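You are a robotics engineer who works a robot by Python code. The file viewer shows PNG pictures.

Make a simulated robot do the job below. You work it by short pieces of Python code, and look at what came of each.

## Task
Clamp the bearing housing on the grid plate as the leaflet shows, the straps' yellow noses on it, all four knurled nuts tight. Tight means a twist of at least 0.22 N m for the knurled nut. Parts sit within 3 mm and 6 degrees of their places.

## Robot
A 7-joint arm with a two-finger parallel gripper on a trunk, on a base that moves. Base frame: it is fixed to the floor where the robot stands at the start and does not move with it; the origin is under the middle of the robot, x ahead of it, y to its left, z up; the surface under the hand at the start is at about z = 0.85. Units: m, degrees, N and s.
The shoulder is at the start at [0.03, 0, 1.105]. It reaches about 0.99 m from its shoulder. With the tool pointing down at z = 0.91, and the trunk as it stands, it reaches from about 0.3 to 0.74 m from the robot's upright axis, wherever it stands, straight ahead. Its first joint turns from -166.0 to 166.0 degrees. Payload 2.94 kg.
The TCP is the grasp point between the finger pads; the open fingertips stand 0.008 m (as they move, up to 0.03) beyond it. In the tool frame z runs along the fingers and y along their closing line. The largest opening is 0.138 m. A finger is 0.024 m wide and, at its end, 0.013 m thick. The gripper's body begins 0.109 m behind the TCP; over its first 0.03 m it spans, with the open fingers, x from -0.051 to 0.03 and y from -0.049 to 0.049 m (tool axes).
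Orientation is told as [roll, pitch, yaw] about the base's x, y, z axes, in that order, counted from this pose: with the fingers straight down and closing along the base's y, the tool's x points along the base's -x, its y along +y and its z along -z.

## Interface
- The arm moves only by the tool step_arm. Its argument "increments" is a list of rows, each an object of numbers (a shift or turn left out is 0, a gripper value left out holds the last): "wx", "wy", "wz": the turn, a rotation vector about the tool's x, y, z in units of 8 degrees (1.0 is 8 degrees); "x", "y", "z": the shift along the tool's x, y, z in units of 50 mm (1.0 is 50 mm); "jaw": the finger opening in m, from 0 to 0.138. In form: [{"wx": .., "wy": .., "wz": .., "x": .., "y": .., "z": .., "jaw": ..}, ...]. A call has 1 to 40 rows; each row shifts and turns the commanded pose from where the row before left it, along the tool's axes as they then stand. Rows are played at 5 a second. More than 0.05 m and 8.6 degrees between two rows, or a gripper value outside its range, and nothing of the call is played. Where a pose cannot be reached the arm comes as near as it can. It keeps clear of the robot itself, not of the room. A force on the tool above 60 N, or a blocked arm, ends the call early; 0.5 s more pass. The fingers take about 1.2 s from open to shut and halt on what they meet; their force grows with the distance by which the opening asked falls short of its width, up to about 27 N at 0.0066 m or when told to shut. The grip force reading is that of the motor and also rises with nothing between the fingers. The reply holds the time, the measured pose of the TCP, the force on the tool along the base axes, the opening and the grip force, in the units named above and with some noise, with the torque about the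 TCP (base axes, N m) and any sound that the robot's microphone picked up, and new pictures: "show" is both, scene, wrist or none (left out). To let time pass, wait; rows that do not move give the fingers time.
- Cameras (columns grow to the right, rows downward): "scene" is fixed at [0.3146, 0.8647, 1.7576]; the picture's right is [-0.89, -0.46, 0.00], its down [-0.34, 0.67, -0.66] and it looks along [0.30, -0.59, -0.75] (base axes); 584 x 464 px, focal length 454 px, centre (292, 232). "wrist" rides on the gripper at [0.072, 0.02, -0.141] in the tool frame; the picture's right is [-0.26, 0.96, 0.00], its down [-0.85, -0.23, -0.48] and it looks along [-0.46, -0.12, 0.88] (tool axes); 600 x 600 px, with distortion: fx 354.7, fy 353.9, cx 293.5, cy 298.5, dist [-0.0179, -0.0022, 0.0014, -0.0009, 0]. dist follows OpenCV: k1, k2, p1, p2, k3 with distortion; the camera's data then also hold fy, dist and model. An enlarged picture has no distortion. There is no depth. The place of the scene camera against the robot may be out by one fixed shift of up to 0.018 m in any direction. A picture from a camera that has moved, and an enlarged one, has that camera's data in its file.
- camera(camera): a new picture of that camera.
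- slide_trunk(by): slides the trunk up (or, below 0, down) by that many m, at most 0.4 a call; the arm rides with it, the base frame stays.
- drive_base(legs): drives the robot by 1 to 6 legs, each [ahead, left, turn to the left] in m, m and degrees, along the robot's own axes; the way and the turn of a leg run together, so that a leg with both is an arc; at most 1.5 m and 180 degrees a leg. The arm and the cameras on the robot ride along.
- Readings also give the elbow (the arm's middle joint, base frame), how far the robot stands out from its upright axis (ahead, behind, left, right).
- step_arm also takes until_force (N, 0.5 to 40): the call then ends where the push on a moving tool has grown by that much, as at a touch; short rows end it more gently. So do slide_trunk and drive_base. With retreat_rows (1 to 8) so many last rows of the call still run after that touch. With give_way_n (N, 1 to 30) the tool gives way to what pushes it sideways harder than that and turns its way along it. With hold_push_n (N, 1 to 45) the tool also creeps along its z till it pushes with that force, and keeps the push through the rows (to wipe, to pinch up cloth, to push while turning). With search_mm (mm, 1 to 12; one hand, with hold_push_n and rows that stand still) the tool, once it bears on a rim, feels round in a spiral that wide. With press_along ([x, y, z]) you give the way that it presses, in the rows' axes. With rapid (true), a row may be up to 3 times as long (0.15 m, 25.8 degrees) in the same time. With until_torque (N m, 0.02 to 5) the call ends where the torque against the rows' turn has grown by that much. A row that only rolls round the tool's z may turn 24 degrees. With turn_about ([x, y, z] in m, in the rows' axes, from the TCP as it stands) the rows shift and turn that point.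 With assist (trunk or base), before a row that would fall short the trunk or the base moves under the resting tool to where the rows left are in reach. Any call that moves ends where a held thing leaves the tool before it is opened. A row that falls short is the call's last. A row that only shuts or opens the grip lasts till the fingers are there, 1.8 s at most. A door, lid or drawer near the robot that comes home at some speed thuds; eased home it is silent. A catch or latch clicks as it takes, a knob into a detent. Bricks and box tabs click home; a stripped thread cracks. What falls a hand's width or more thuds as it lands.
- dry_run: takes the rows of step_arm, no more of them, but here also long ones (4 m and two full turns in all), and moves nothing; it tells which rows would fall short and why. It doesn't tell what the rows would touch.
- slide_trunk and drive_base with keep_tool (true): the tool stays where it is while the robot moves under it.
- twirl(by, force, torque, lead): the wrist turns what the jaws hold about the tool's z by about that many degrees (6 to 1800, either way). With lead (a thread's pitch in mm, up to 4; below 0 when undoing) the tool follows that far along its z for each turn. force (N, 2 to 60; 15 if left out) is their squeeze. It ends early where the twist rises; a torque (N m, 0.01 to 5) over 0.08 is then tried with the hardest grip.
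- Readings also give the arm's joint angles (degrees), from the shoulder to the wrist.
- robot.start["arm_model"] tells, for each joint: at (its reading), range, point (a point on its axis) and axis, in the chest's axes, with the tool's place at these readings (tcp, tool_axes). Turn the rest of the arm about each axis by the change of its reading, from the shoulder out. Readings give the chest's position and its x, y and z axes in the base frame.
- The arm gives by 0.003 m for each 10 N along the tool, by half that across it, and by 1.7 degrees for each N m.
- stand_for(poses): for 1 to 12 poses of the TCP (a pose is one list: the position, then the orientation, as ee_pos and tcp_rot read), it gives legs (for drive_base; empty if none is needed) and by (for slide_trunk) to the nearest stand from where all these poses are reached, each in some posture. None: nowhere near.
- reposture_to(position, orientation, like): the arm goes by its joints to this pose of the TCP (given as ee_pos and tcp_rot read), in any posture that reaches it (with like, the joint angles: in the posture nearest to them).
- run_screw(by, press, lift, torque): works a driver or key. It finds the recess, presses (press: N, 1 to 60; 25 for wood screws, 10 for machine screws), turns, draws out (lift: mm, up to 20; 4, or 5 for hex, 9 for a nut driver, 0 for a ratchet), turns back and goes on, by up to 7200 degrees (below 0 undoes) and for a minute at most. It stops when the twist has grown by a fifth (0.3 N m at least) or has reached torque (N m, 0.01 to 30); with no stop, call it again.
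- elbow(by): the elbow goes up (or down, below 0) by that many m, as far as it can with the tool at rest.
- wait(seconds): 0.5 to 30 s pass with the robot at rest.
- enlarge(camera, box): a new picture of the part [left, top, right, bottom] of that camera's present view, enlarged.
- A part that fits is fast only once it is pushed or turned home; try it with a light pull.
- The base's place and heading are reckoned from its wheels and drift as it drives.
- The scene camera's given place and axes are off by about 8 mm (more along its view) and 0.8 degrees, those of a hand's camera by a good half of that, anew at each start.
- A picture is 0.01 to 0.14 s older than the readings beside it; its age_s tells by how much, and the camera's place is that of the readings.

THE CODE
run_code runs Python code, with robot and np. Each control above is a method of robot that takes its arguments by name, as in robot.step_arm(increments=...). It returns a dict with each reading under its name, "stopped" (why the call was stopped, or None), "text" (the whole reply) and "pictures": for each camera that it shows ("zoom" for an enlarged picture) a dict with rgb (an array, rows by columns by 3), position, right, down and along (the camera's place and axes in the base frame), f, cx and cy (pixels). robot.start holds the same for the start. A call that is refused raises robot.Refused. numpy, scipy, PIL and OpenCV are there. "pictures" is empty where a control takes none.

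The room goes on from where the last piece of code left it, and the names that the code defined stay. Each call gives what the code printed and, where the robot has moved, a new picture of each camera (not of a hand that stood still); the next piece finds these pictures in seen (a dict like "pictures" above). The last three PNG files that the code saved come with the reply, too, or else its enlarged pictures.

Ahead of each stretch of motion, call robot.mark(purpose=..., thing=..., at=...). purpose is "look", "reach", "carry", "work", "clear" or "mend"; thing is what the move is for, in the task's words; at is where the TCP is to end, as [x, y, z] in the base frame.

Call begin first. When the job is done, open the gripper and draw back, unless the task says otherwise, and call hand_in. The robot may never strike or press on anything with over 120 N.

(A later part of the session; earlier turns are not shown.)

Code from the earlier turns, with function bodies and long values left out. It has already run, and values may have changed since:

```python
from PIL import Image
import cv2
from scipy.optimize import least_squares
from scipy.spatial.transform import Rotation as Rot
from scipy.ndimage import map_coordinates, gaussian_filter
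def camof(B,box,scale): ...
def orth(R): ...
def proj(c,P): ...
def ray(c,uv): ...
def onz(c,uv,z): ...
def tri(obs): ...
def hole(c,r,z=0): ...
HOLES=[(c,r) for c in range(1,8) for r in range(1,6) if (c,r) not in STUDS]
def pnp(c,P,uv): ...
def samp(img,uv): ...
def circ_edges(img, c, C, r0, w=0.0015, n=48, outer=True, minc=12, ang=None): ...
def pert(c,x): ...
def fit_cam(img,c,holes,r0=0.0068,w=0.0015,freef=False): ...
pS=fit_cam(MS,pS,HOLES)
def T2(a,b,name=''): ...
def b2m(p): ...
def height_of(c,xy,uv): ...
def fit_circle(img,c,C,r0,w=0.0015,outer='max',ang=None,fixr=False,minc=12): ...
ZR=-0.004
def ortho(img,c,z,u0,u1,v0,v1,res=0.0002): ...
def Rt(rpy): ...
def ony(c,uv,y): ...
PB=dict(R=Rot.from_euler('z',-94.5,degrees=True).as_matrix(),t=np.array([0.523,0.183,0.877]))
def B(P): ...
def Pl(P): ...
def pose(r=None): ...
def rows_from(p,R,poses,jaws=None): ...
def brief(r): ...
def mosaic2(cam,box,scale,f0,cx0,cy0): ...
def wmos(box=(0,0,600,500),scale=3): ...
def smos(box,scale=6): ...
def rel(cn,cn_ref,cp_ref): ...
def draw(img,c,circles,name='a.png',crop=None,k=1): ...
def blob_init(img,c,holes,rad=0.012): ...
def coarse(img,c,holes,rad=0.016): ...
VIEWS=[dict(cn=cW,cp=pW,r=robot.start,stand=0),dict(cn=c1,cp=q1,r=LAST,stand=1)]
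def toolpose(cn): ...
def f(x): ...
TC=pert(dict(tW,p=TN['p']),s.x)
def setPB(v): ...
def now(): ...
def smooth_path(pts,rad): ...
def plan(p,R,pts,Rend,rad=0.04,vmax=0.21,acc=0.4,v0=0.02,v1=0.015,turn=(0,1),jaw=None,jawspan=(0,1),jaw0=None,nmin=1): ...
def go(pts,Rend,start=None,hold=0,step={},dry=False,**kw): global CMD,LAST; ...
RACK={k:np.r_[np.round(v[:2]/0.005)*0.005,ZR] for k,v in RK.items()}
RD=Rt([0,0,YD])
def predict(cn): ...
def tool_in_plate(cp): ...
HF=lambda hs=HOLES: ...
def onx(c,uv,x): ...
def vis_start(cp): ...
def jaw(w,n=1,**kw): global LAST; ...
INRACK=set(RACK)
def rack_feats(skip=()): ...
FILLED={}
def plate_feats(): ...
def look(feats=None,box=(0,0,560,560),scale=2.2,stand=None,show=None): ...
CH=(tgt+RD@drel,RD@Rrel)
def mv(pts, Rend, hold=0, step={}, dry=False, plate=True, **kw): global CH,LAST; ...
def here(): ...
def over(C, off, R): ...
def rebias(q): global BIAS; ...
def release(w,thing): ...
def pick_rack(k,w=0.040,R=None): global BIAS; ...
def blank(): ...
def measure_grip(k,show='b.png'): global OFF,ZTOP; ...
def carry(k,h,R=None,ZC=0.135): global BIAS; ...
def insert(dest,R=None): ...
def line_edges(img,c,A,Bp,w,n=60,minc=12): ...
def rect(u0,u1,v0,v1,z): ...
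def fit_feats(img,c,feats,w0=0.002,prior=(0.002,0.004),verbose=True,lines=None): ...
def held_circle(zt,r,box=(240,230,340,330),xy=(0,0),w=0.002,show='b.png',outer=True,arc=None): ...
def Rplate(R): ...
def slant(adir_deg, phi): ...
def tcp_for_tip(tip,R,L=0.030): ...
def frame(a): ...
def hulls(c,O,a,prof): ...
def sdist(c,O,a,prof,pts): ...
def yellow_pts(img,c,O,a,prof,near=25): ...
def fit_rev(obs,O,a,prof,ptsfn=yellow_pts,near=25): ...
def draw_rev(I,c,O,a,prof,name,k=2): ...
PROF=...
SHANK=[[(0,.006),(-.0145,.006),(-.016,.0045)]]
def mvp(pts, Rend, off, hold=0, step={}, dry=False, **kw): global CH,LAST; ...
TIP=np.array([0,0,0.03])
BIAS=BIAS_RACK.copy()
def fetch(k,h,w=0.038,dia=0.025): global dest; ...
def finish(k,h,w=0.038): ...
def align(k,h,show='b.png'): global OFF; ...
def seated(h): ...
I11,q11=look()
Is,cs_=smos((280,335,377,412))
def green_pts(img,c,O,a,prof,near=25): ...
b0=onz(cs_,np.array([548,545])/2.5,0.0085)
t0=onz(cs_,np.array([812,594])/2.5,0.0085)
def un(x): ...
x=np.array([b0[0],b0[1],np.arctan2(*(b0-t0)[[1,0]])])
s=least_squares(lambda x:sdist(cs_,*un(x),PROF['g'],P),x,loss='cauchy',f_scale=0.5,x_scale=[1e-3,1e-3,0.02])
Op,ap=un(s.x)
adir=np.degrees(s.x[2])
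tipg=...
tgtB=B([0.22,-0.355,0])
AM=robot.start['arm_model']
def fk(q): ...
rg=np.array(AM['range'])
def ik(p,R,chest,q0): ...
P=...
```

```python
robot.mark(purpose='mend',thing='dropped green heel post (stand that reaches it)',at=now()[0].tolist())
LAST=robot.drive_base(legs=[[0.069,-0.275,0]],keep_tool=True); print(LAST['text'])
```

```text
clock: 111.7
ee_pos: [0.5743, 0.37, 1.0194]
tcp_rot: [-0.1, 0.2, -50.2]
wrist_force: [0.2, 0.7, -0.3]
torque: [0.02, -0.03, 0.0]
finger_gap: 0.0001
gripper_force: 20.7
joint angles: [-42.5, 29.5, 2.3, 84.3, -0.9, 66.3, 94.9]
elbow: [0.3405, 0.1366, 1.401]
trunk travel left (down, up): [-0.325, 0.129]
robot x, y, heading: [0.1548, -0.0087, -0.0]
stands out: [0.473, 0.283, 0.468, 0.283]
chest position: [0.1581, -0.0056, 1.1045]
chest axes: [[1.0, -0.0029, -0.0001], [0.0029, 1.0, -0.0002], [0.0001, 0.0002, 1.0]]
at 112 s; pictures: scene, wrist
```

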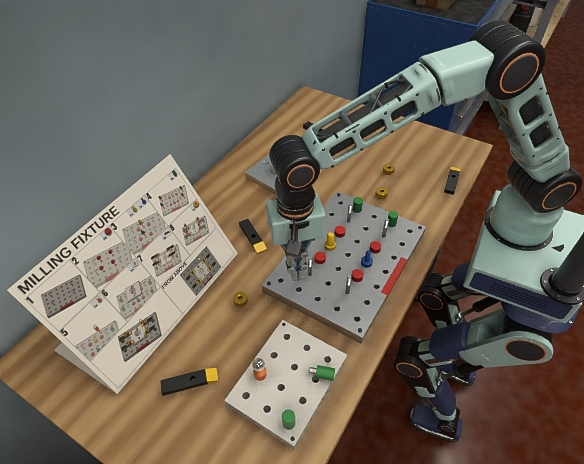

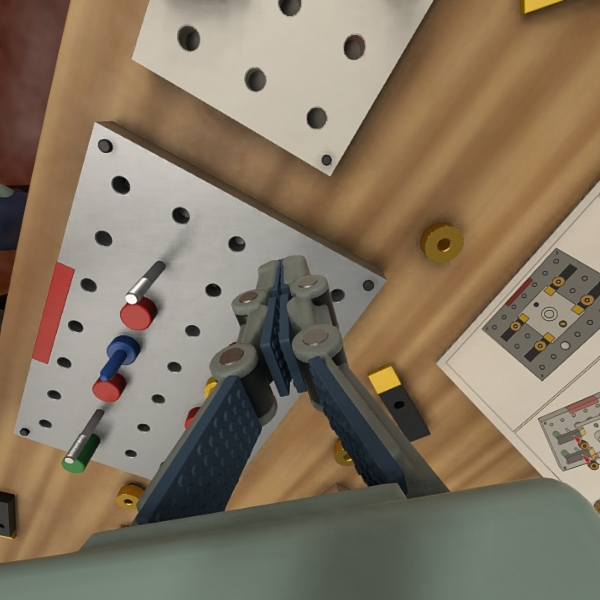

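```python
def relocalise(stand):
    global CH,BIAS
    I,c,_=wmos((0,0,560,560),2.2); g=predict(c)
    g=coarse(I,g,[h for h in HOLES if h not in FILLED and (hole(*h)-g['p'])@g['R'][:,2]>0.05])
    q=fit_feats(I,g,plate_feats()+rack_feats(),w0=0.0025); q=fit_feats(I,q,plate_feats()+rack_feats(),w0=0.0015)
    VIEWS.append(dict(cn=c,cp=q,r=LAST,stand=stand)); setPB(VIEWS[-1]); print(PB['t'],PB['yaw'])
    p,R=tool_in_plate(q); CH=(B(p),PB['R']@R); BIAS=np.zeros(3); print('tool',p*1e3,np.degrees(R[:2,2]))
    draw(I,q,[f[:2] for f in plate_feats()+rack_feats() if (np.array(f[0])-q['p'])@q['R'][:,2]>0.05],'a.png')
    return I,q
I12,q12=relocalise(2)
RD=Rt([0,0,PB['yaw']+45])
adir=108.8; ap=-np.array([np.cos(np.radians(adir)),np.sin(np.radians(adir)),0]); Op=np.array([-0.3040,-0.0861,0.0085])
Rg=slant(adir,45); zg=PB['R'].T@Rg[:,2]; tipg=Op+0.0135*ap; tipg[2]=0.0068; print(tipg)
path=[tipg-0.08*zg+[0,0,0.035],tipg-0.030*zg]
ps2=mvp(path,Rg,TIP,rad=0.04,turn=(0,0.8),vmax=0.14,jaw=0.038,hold=1,dry=True)
for q,Q in ps2: print(np.round(Pl(q+Q@TIP+BIAS)*1e3),np.round(Pl(q+Q@TC['p'])*1e3))
```

```text
coarse n 8 0.05563201730361998 [-3.4203 -2.9153  1.3782  0.4791  0.5245  3.7319]
fit n 1454 inl 874 circles 16 line inl 240 med 0.11 dx [-0.07 -0.23 -0.1 ] [ 0.04 -0.01 -0.01]
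fit n 1454 inl 873 circles 16 line inl 240 med 0.11 dx [ 0. -0.  0.] [ 0.  0. -0.]
[0.5295 0.1832 0.8758] -95.03058527262144
tool [-190.4056   29.0274  143.0901] [-0.1832 -0.3103]
[-0.2996 -0.0989  0.0068]
16 every row is in reach
[-194.   23.  113.] [-263.  -17.  283.]
[-200.    9.  111.] [-269.  -44.  279.]
[-209.   -9.  110.] [-274.  -83.  271.]
[-218.  -26.  109.] [-277. -120.  261.]
[-227.  -44.  107.] [-277. -157.  250.]
[-236.  -62.  106.] [-276. -191.  237.]
[-245.  -80.  104.] [-272. -223.  224.]
[-254.  -98.  103.] [-267. -253.  209.]
[-263. -116.  101.] [-260. -280.  194.]
[-272. -132.   97.] [-254. -302.  177.]
[-282. -141.   83.] [-252. -313.  154.]
[-287. -136.   64.] [-253. -309.  132.]
[-290. -128.   46.] [-256. -301.  114.]
[-292. -122.   34.] [-258. -294.  101.]
[-293. -119.   28.] [-259. -292.   96.]
[-293. -119.   28.] [-259. -292.   96.]
at 112 s; pictures: scene, wrist, a.png
```

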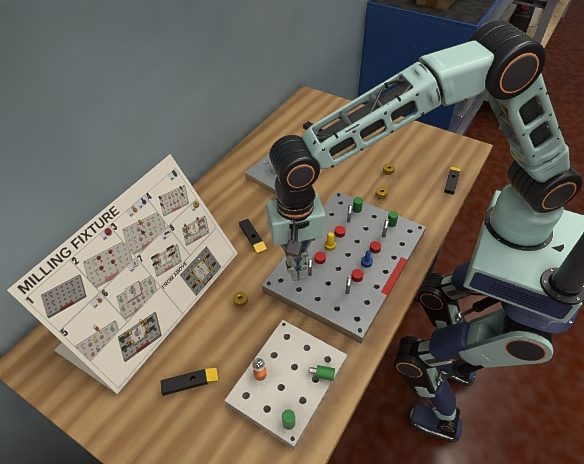

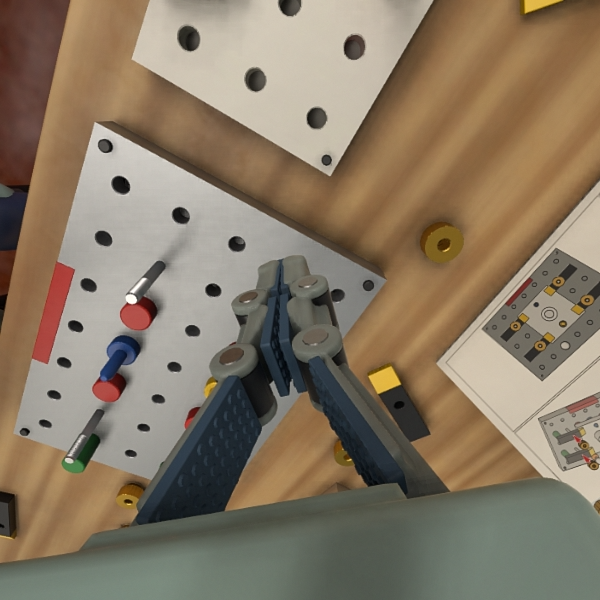

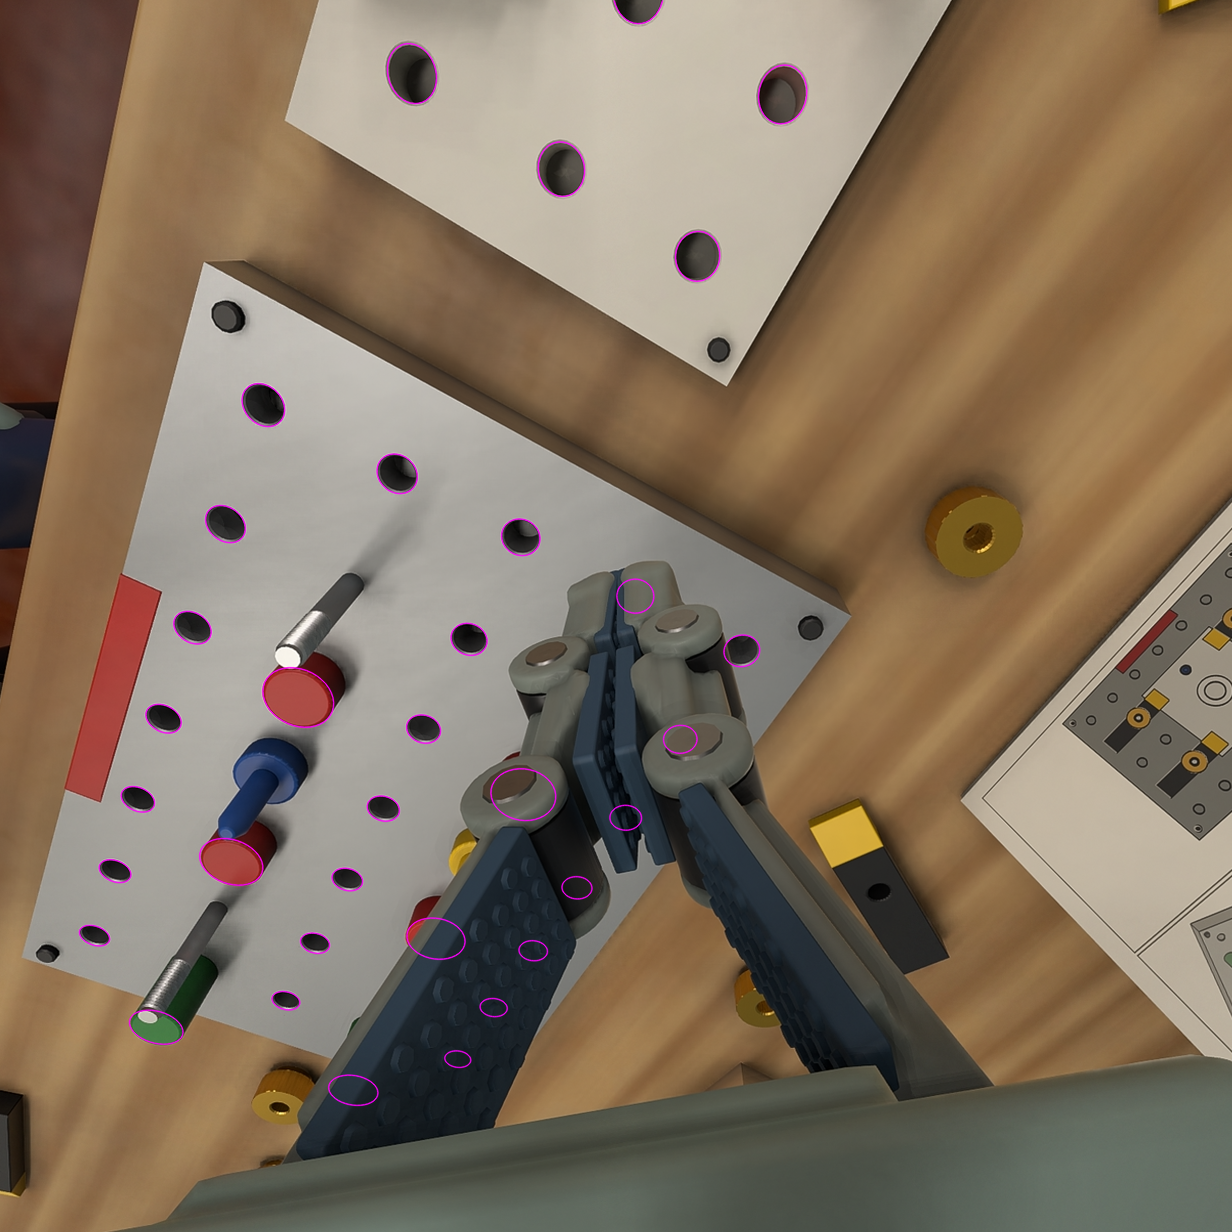

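```python
rr=[fit_circle(I12.astype(np.float32),q12,C,0.0077,0.0012,outer=True)[1] for C in (RACK['g1'],RACK['g3'],np.array([-.265,-.04,ZR]))]; print(rr); RH=float(np.median(rr))
def rack_feats(skip=()):
    F=[(np.array([-.265,-.04,ZR]),RH,True)]
    for k in RACK:
        if k in skip: continue
        if k not in INRACK: F.append((RACK[k].copy(),RH,True))
        elif k[0]=='g': F.append((RACK[k]+[0,0,0.0345],0.0125,True))
    return F
robot.mark(purpose='mend',thing='dropped green heel post',at=B(tcp_for_tip(tipg,Rg)).tolist())
mvp(path,Rg,TIP,rad=0.04,turn=(0,0.8),vmax=0.14,jaw=0.038,hold=1)
I13,q13=look(show='a.png'); p,R=rebias(q13); print('bias',BIAS*1e3,'tip to go (tool)',R.T@(tipg-p-0.03*R[:,2])*1e3, 'rot err',np.degrees(Rot.from_matrix(PB['R']@R@CH[1].T).as_rotvec()))
uv=proj(dict(q13,f=354.7,cx=293.5,cy=298.5),Op+0.017*ap)
Iw,cw_,_=wmos((uv[0]-50,uv[1]-50,uv[0]+50,uv[1]+50),6); cw_=dict(cw_,p=q13['p'],R=q13['R']); draw_rev(Iw,cw_,Op,ap,PROF['g'],'b.png')
```

```text
[np.float64(0.007561016368499148), np.float64(0.00767973739300655), np.float64(0.007914260831466518)]
{'stopped': None, 'clock': 115.1, 'ee_pos': [0.4169, 0.4803, 0.924], 'tcp_rot': [0.1, -45.0, 13.6], 'wrist_force': [-0.5, 0.0, 0.3], 'torque': [0.04, 0.01, 0.01], 'finger_gap': 0.0378, 'gripper_force': 0.0} ['joint angles: [-85.9, 32.4, -1.4, 114.3, -73.3, 43.5, 131.7]', "joints allow a turn about the tool's z of: [40.0, -300.0]"]
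  rows 16 meas-cmd mm [-0.76 -0.98 -0.31] deg [ 0.09  0.02 -0.1 ] plate [-291.8 -119.6   27.7]
fit n 878 inl 314 circles 1 line inl 131 med 0.223 dx [-0.8  -0.32 -1.  ] [ 0.09  0.02 -0.12]
tool in plate [-285.43 -139.9    48.17] tilt [-12.98  38.45]
bias [-0.9027 -0.4694 -1.0536] tip to go (tool) [-1.3433  0.3495 29.9558] rot err [ 0.0986 -0.0738 -0.218 ]
at 115 s; pictures: scene, wrist, a.png, b.png
```

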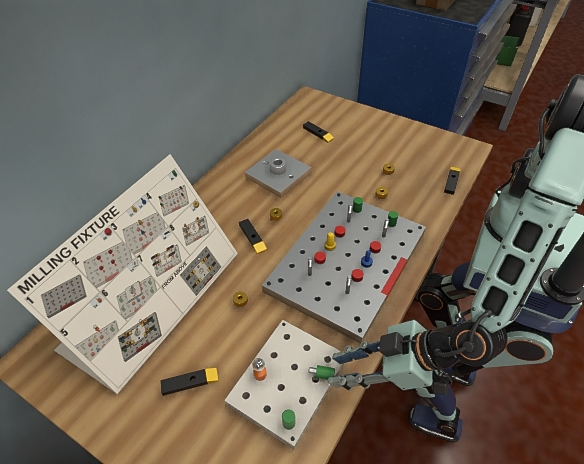

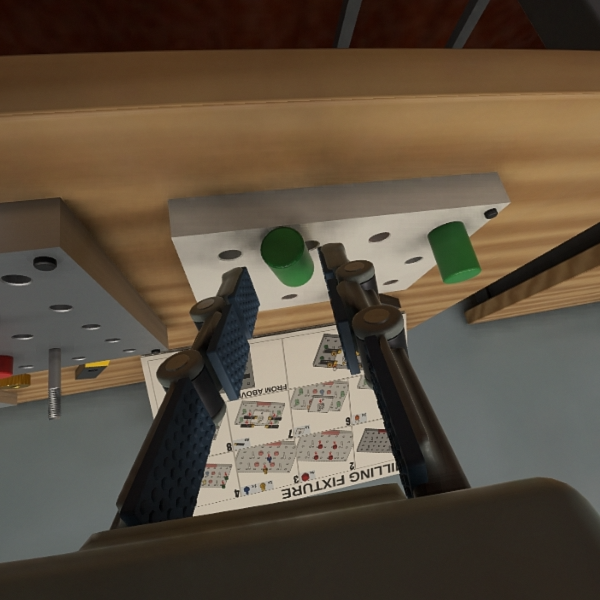

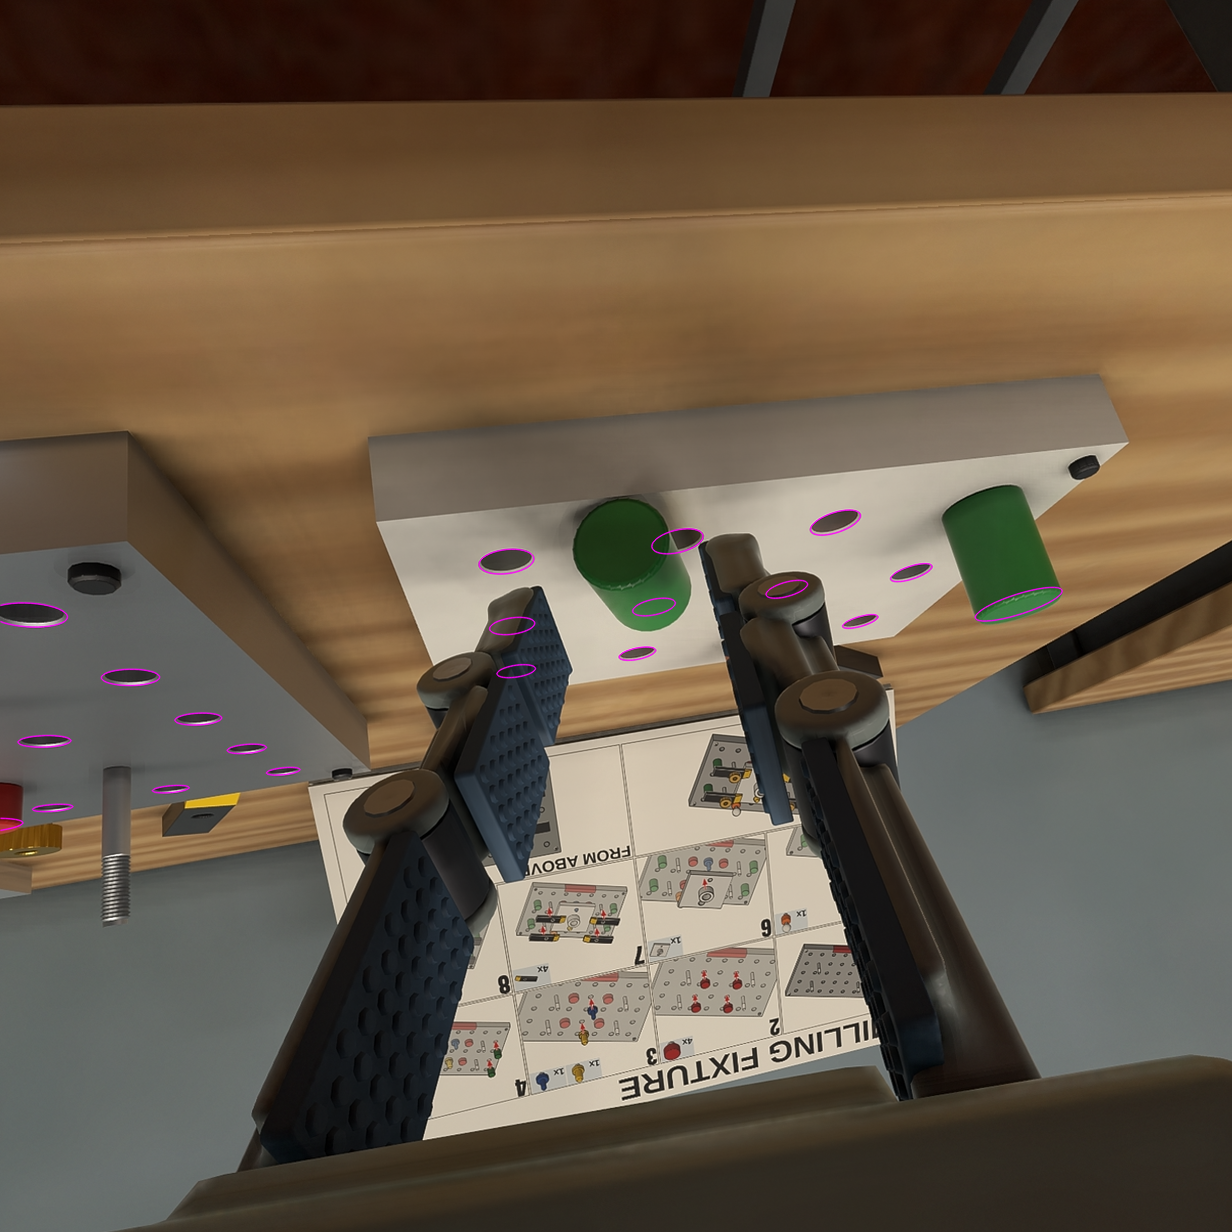

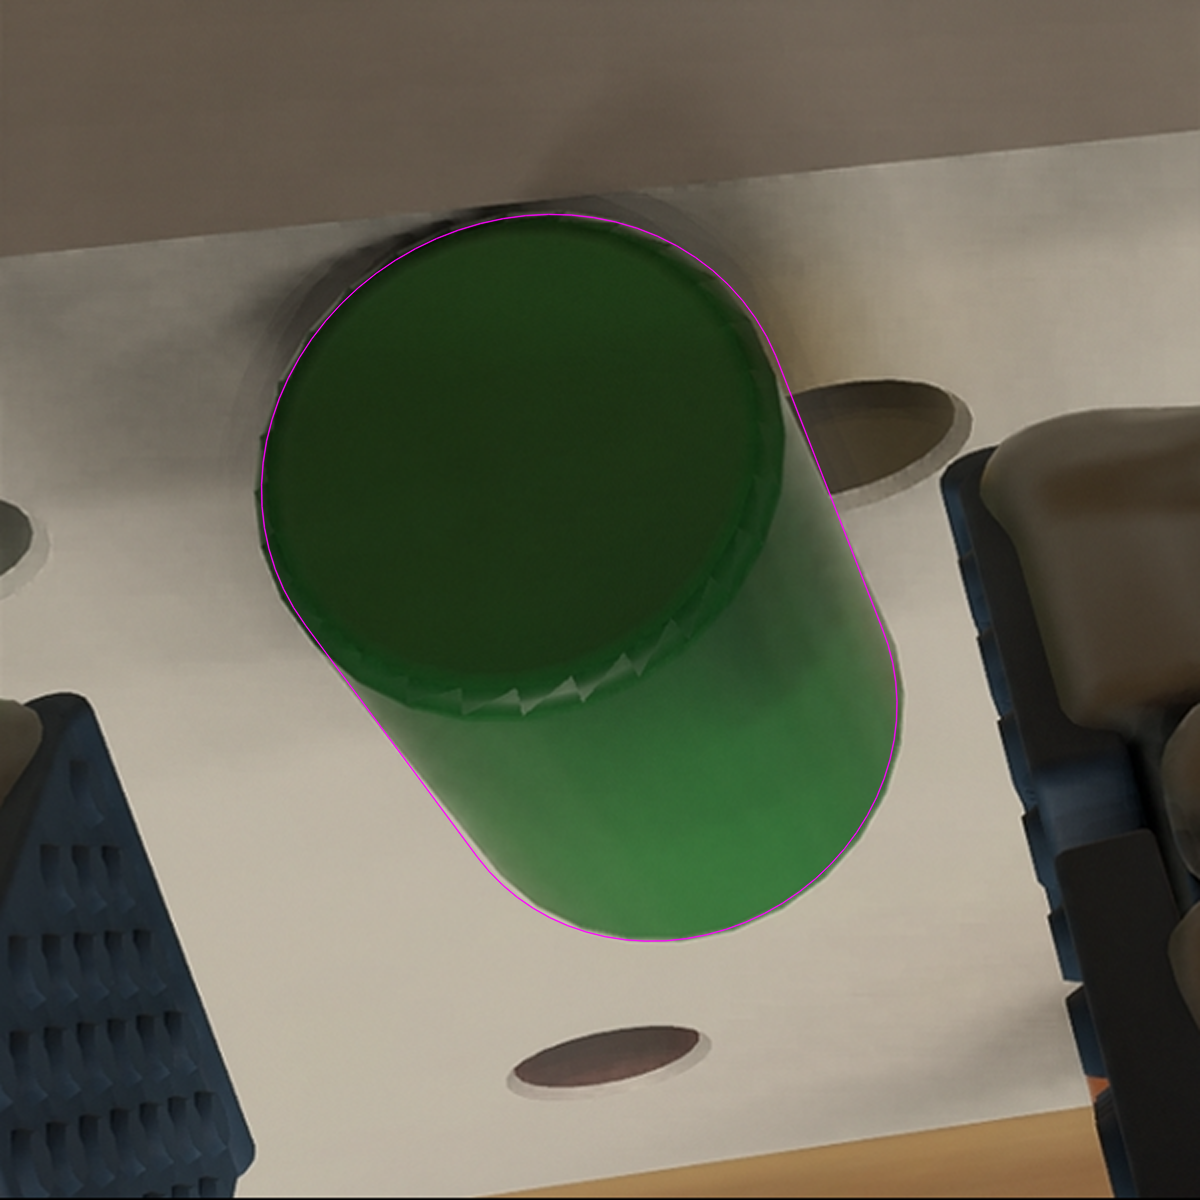

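```python
mvp([tipg-0.015*zg,tipg],Rg,TIP,rad=0.005,vmax=0.025,step=dict(until_force=5))
if not LAST['stopped']:
    LAST=robot.step_arm(increments=[dict(jaw=0.028),dict(jaw=0.023),dict(jaw=0.0)]); brief(LAST)
I14,q14=look(); p,R=rebias(q14)
Ot=R.T@(Op-p); at=R.T@ap; Ot[1]=-0.00025; print(Ot*1e3,at)
Iw,cw_,_=wmos((235,225,335,325),6); draw_rev(Iw,dict(cw_,p=TC['p'],R=TC['R']),Ot,at,PROF['g'],'b.png')
Ri=slant(82,-45); s0=Pl(CH[0]+CH[1]@TIP+BIAS); e0=hole(1,4,0.028)+PB['R'].T@Ri@(TIP-Ot)
path=[[s0[0],s0[1],0.068],[e0[0],e0[1],0.068],e0]
ps2=mvp(path,Ri,TIP,rad=[(0.03,0.04),(0.03,0.02)],turn=(0.15,0.88),vmax=0.09,acc=0.2,hold=1,dry=True)
for q,Q in ps2[::2]: print(np.round(Pl(q+Q@TIP+BIAS)*1e3),np.round(Pl(q+Q@(Ot-0.016*at)+BIAS)*1e3),np.round(Pl(q+Q@[0,0,-0.13])*1e3))
```

```text
{'stopped': None, 'clock': 116.9, 'ee_pos': [0.4371, 0.4857, 0.9038], 'tcp_rot': [0.1, -45.0, 13.6], 'wrist_force': [-0.5, -1.1, -0.3], 'torque': [0.0, -0.03, -0.01], 'finger_gap': 0.0378, 'gripper_force': 0.1} ['joint angles: [-84.4, 35.9, -2.9, 112.6, -76.2, 40.9, 133.3]', "joints allow a turn about the tool's z of: [40.0, -300.0]"]
  rows 7 meas-cmd mm [-2.05  0.44 -0.1 ] deg [ 0.02 -0.01 -0.06] plate [-300.4 -100.1    7.8]
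{'stopped': None, 'clock': 118.5, 'ee_pos': [0.4369, 0.4858, 0.9048], 'tcp_rot': [0.1, -45.0, 13.6], 'wrist_force': [-0.1, 0.1, -0.1], 'torque': [0.01, -0.02, 0.0], 'finger_gap': 0.0248, 'gripper_force': 25.6} ['mean force: [0.02, 0.03, -0.07]', 'joint angles: [-84.4, 35.8, -2.8, 112.6, -76.1, 40.9, 133.1]', "joints allow a turn about the tool's z of: [40.0, -300.0]"]
fit n 782 inl 290 circles 0 line inl 161 med 0.234 dx [-1.58  1.03 -1.33] [ 0.05  0.02 -0.07]
tool in plate [-293.23 -119.24   28.22] tilt [-13.03  38.4 ]
[-10.6638  -0.25    38.5909] [ 0.7065 -0.0024 -0.7077]
21 every row is in reach
[-300.  -99.   13.] [-309.  -71.   15.] [-264. -205.  127.]
[-300.  -99.   40.] [-309.  -71.   41.] [-264. -205.  154.]
[-289.  -88.   64.] [-298.  -60.   63.] [-256. -184.  188.]
[-268.  -67.   68.] [-275.  -40.   60.] [-243. -131.  213.]
[-246.  -46.   68.] [-251.  -21.   52.] [-228.  -71.  226.]
[-225.  -25.   68.] [-228.   -5.   46.] [-211.   -8.  227.]
[-203.   -4.   68.] [-205.   10.   42.] [-191.   55.  218.]
[-182.   18.   68.] [-182.   24.   39.] [-168.  112.  198.]
[-161.   39.   66.] [-160.   40.   36.] [-145.  151.  181.]
[-150.   49.   47.] [-150.   50.   17.] [-135.  162.  161.]
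[-150.   49.   42.] [-150.   50.   12.] [-135.  162.  156.]
at 119 s; pictures: scene, wrist, b.png
```

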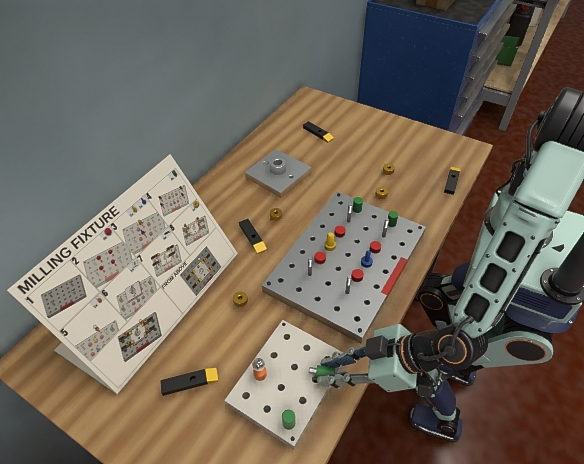

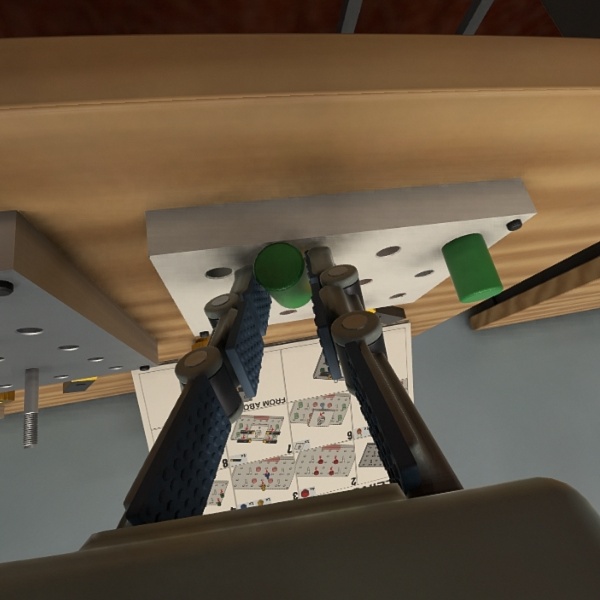

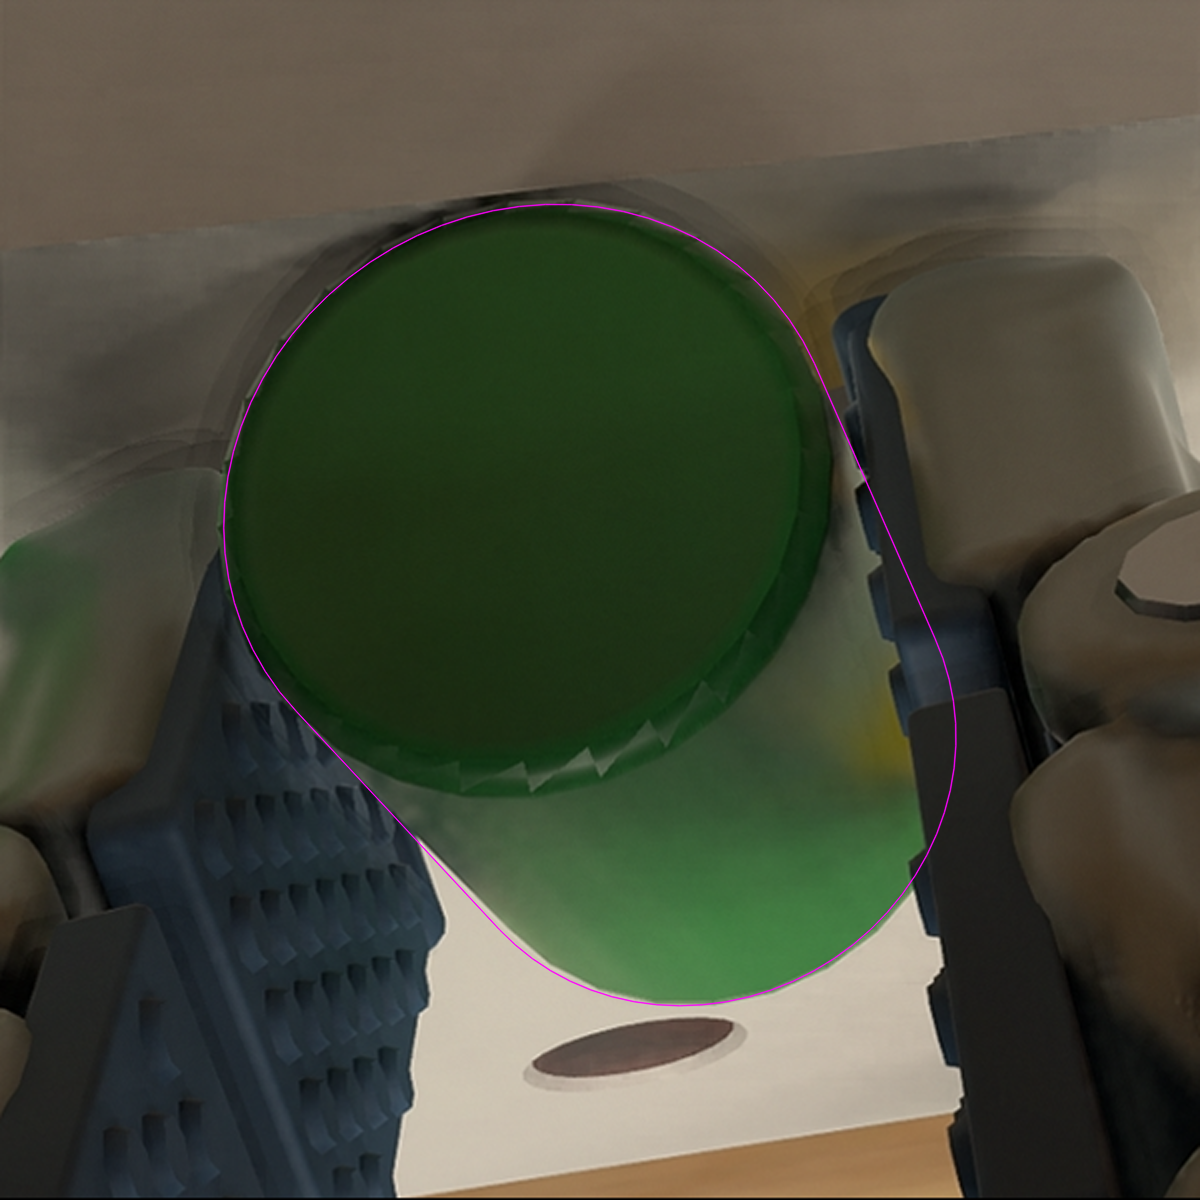

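```python
robot.mark(purpose='mend',thing='green heel post, to its hole',at=B(tcp_for_tip(e0-[0,0,0.028],Ri)).tolist())
mvp(path,Ri,TIP,rad=[(0.03,0.04),(0.03,0.02)],turn=(0.15,0.88),vmax=0.09,acc=0.2,hold=1)
I15,q15=look(show='c.png'); p,R=tool_in_plate(q15); O=p+R@Ot; a=R@at; print(O*1e3,a)
Iw,cw_,_=wmos((235,225,335,325),6); cw_=dict(cw_,p=q15['p'],R=q15['R'])
uv=proj(dict(pS,f=453.8,cx=292,cy=232),hole(1,4,0.03)); Is,cs_=smos((uv[0]-35,uv[1]-35,uv[0]+35,uv[1]+35))
draw_rev(Iw,cw_,O,a,PROF['g'],'a.png'); draw_rev(Is,cs_,O,a,PROF['g']+SHANK,'b.png',3)
```

```text
{'stopped': 'stopped in row 15: the held thing left the tool; the commanded pose is now the measured one', 'clock': 121.9, 'ee_pos': [0.5597, 0.3777, 0.9732], 'tcp_rot': [4.6, 23.0, -5.1], 'wrist_force': [0.9, 0.0, -0.3], 'torque': [0.03, 0.13, 0.02], 'finger_gap': 0.0001, 'gripper_force': 21.5} ['joint angles: [-23.7, 43.3, 21.6, 75.2, 5.2, 76.4, 45.4]', "joints allow a turn about the tool's z of: [140.0, -250.0]", 'stopped in row 15: the held thing left the tool; the commanded pose is now the measured one']
STOPPED stopped in row 15: the held thing left the tool; the commanded pose is now the measured one
  rows 21 meas-cmd mm [-1.15 -0.03 -0.85] deg [0. 0. 0.] plate [-198.3    2.3   70.7]
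fit n 1327 inl 883 circles 15 line inl 204 med 0.093 dx [-0.95 -3.97  1.18] [0.19 0.16 0.08]
tool in plate [-197.29   10.56   99.39] tilt [ -4.81 -22.24]
[-200.2736    5.3958   59.7962] [ 0.0615 -0.376   0.9246]
at 122 s; pictures: scene, wrist, c.png, a.png, b.png
```

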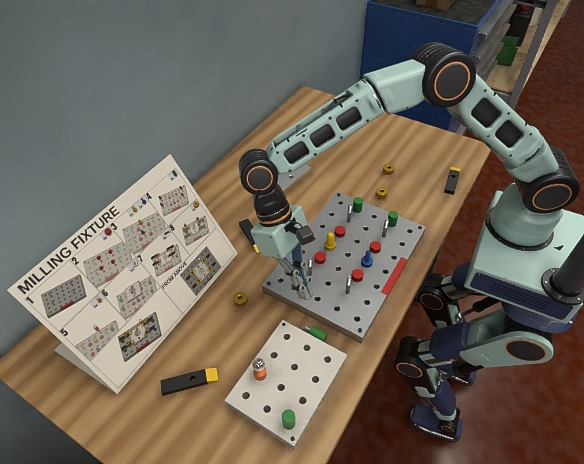

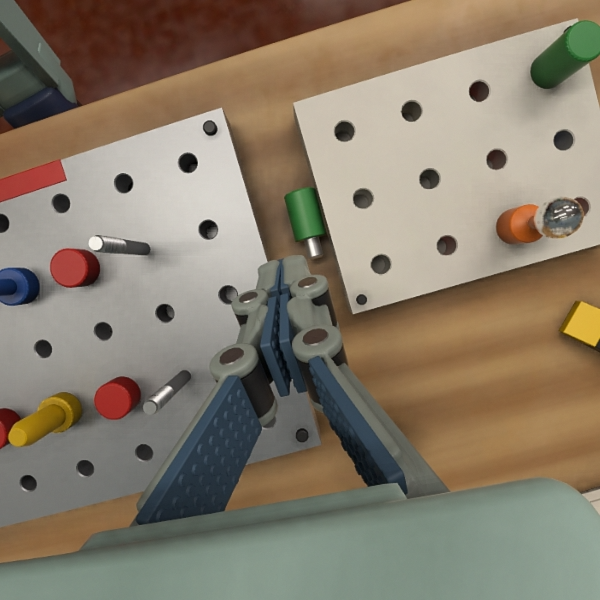

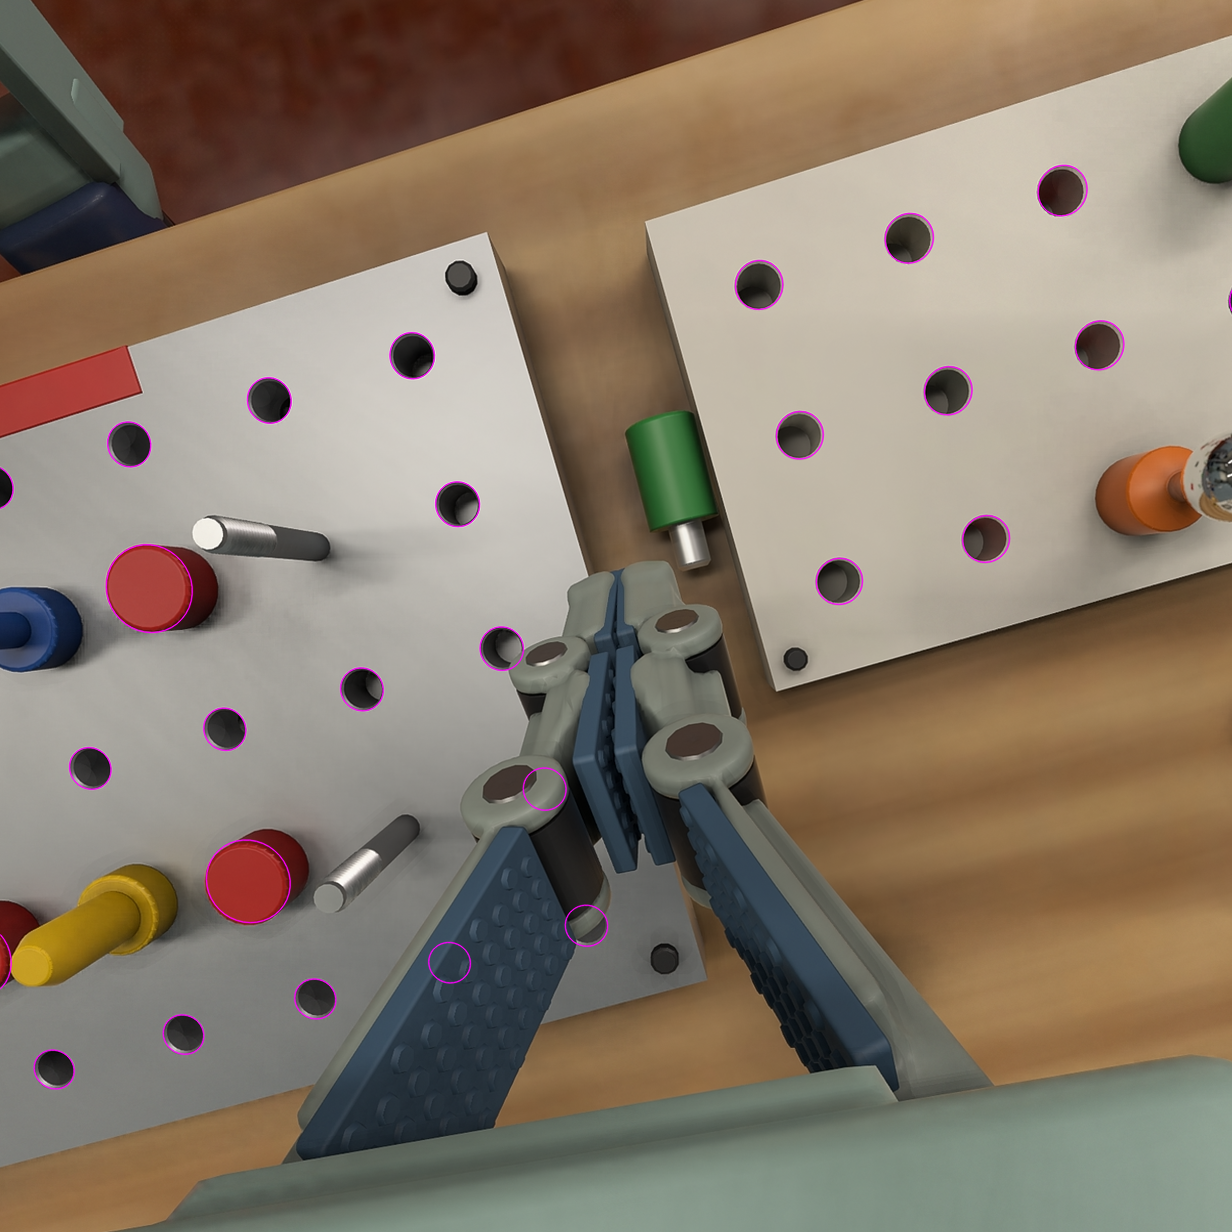

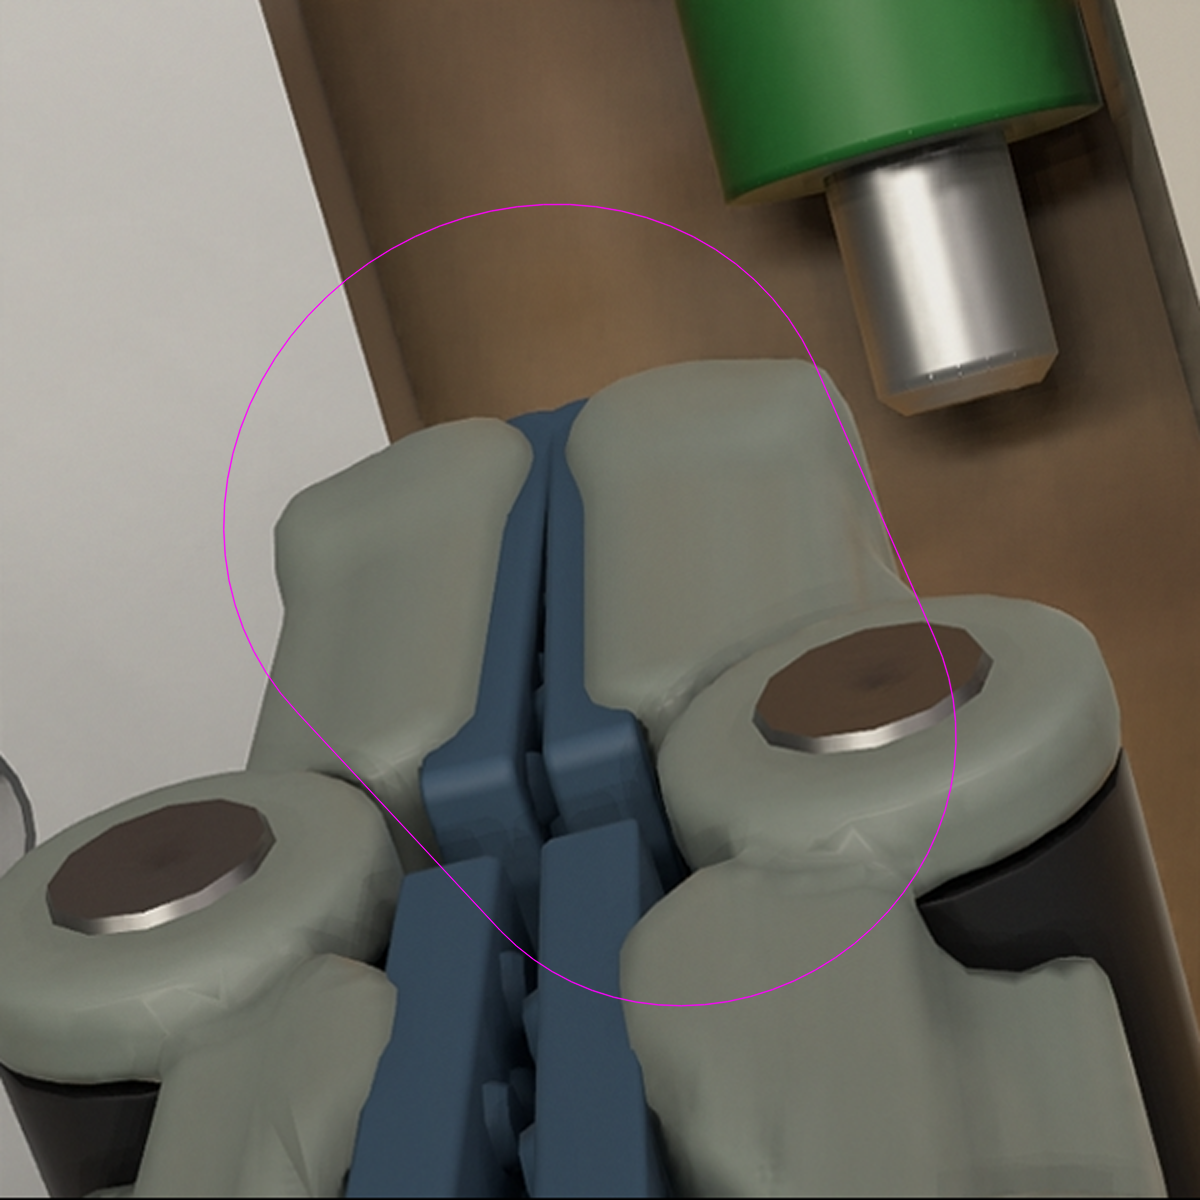

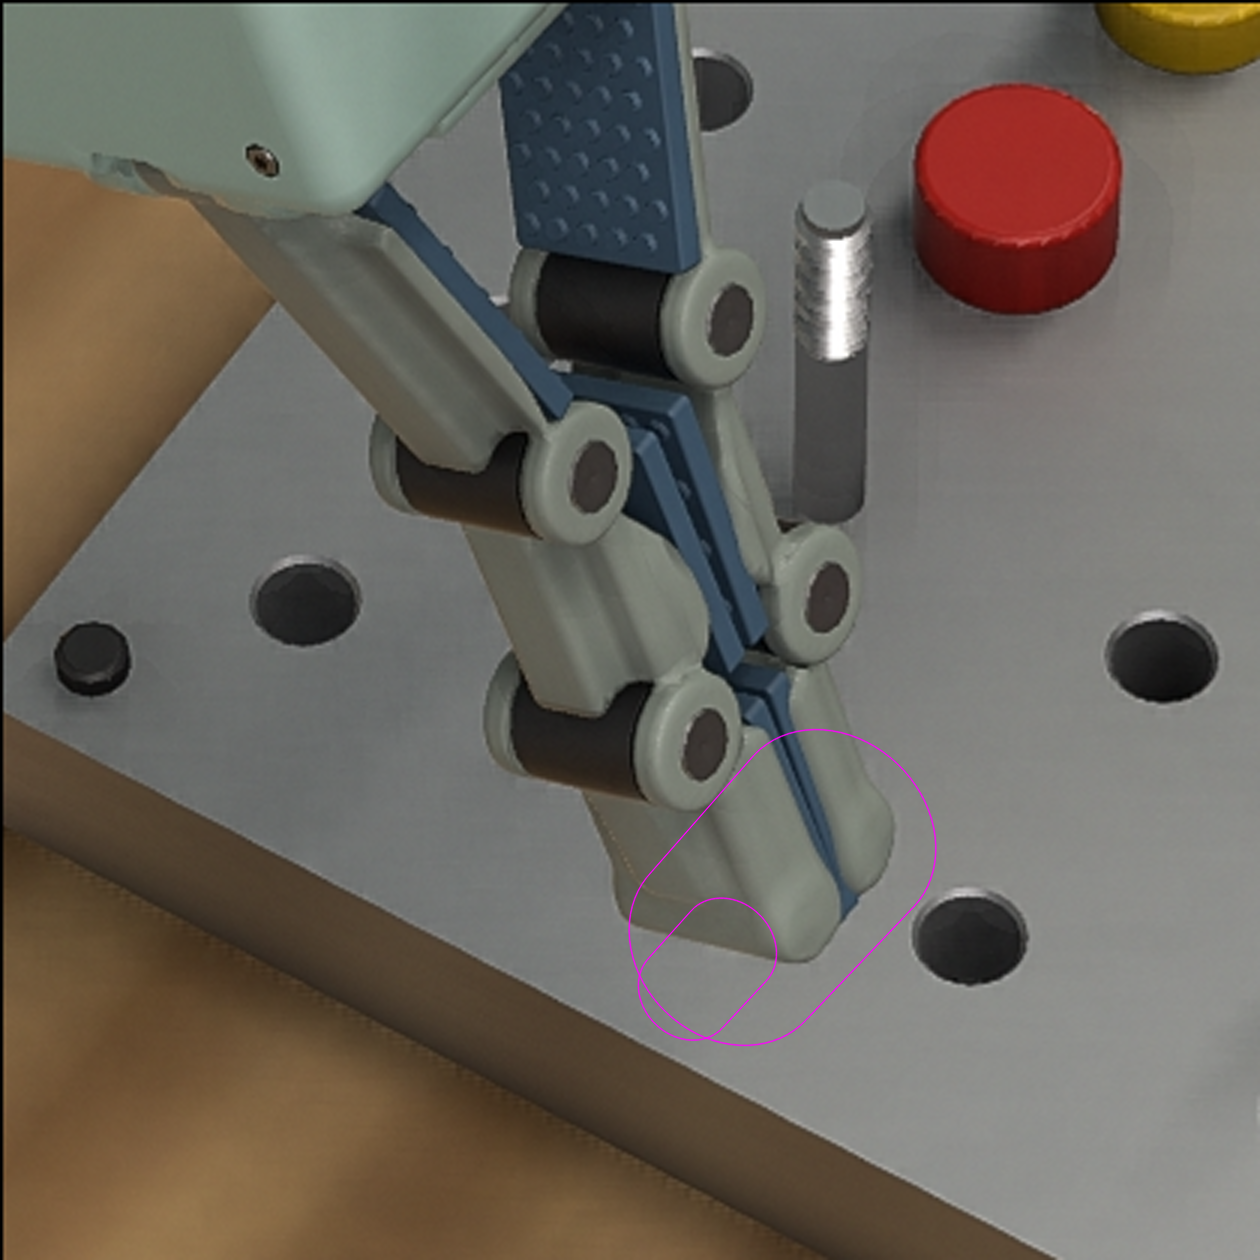

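```python
Iw,cw_,_=wmos((255,170,355,270),6); cw_=dict(cw_,p=q15['p'],R=q15['R'])
Is,cs_=smos((280,300,350,370))
def un(x): return np.array([x[0],x[1],-0.0155]),-np.array([np.cos(x[2]),np.sin(x[2]),0])
b0=onz(q15,np.array([684,522]),-0.0155); print(b0*1e3)
x=np.array([b0[0],b0[1],np.pi/2]); obs=[(Iw,cw_),(Is,cs_)]
for near in (25,6):
    P=[green_pts(I,c,*un(x),PROF['g'],near if c is cw_ else near/3) for I,c in obs]
    s=least_squares(lambda x:np.concatenate([sdist(c,*un(x),PROF['g'],p_)*np.linalg.norm(b0-c['p'])/c['f']*1e3 for (I,c),p_ in zip(obs,P)]),x,loss='cauchy',f_scale=0.15,x_scale=[1e-3,1e-3,0.02]); x=s.x
Op,ap=un(x); print(Op*1e3,np.degrees(x[2]),np.median(abs(s.fun)))
draw_rev(Iw,cw_,Op,ap,PROF['g']+SHANK,'a.png'); draw_rev(Is,cs_,Op,ap,PROF['g']+SHANK,'b.png',3)
```

```text
[-221.0356  -24.4705  -15.5   ]
[-220.4884  -24.8188  -15.5   ] 88.23532378991504 0.06481252417891986
at 122 s; pictures: a.png, b.png
```

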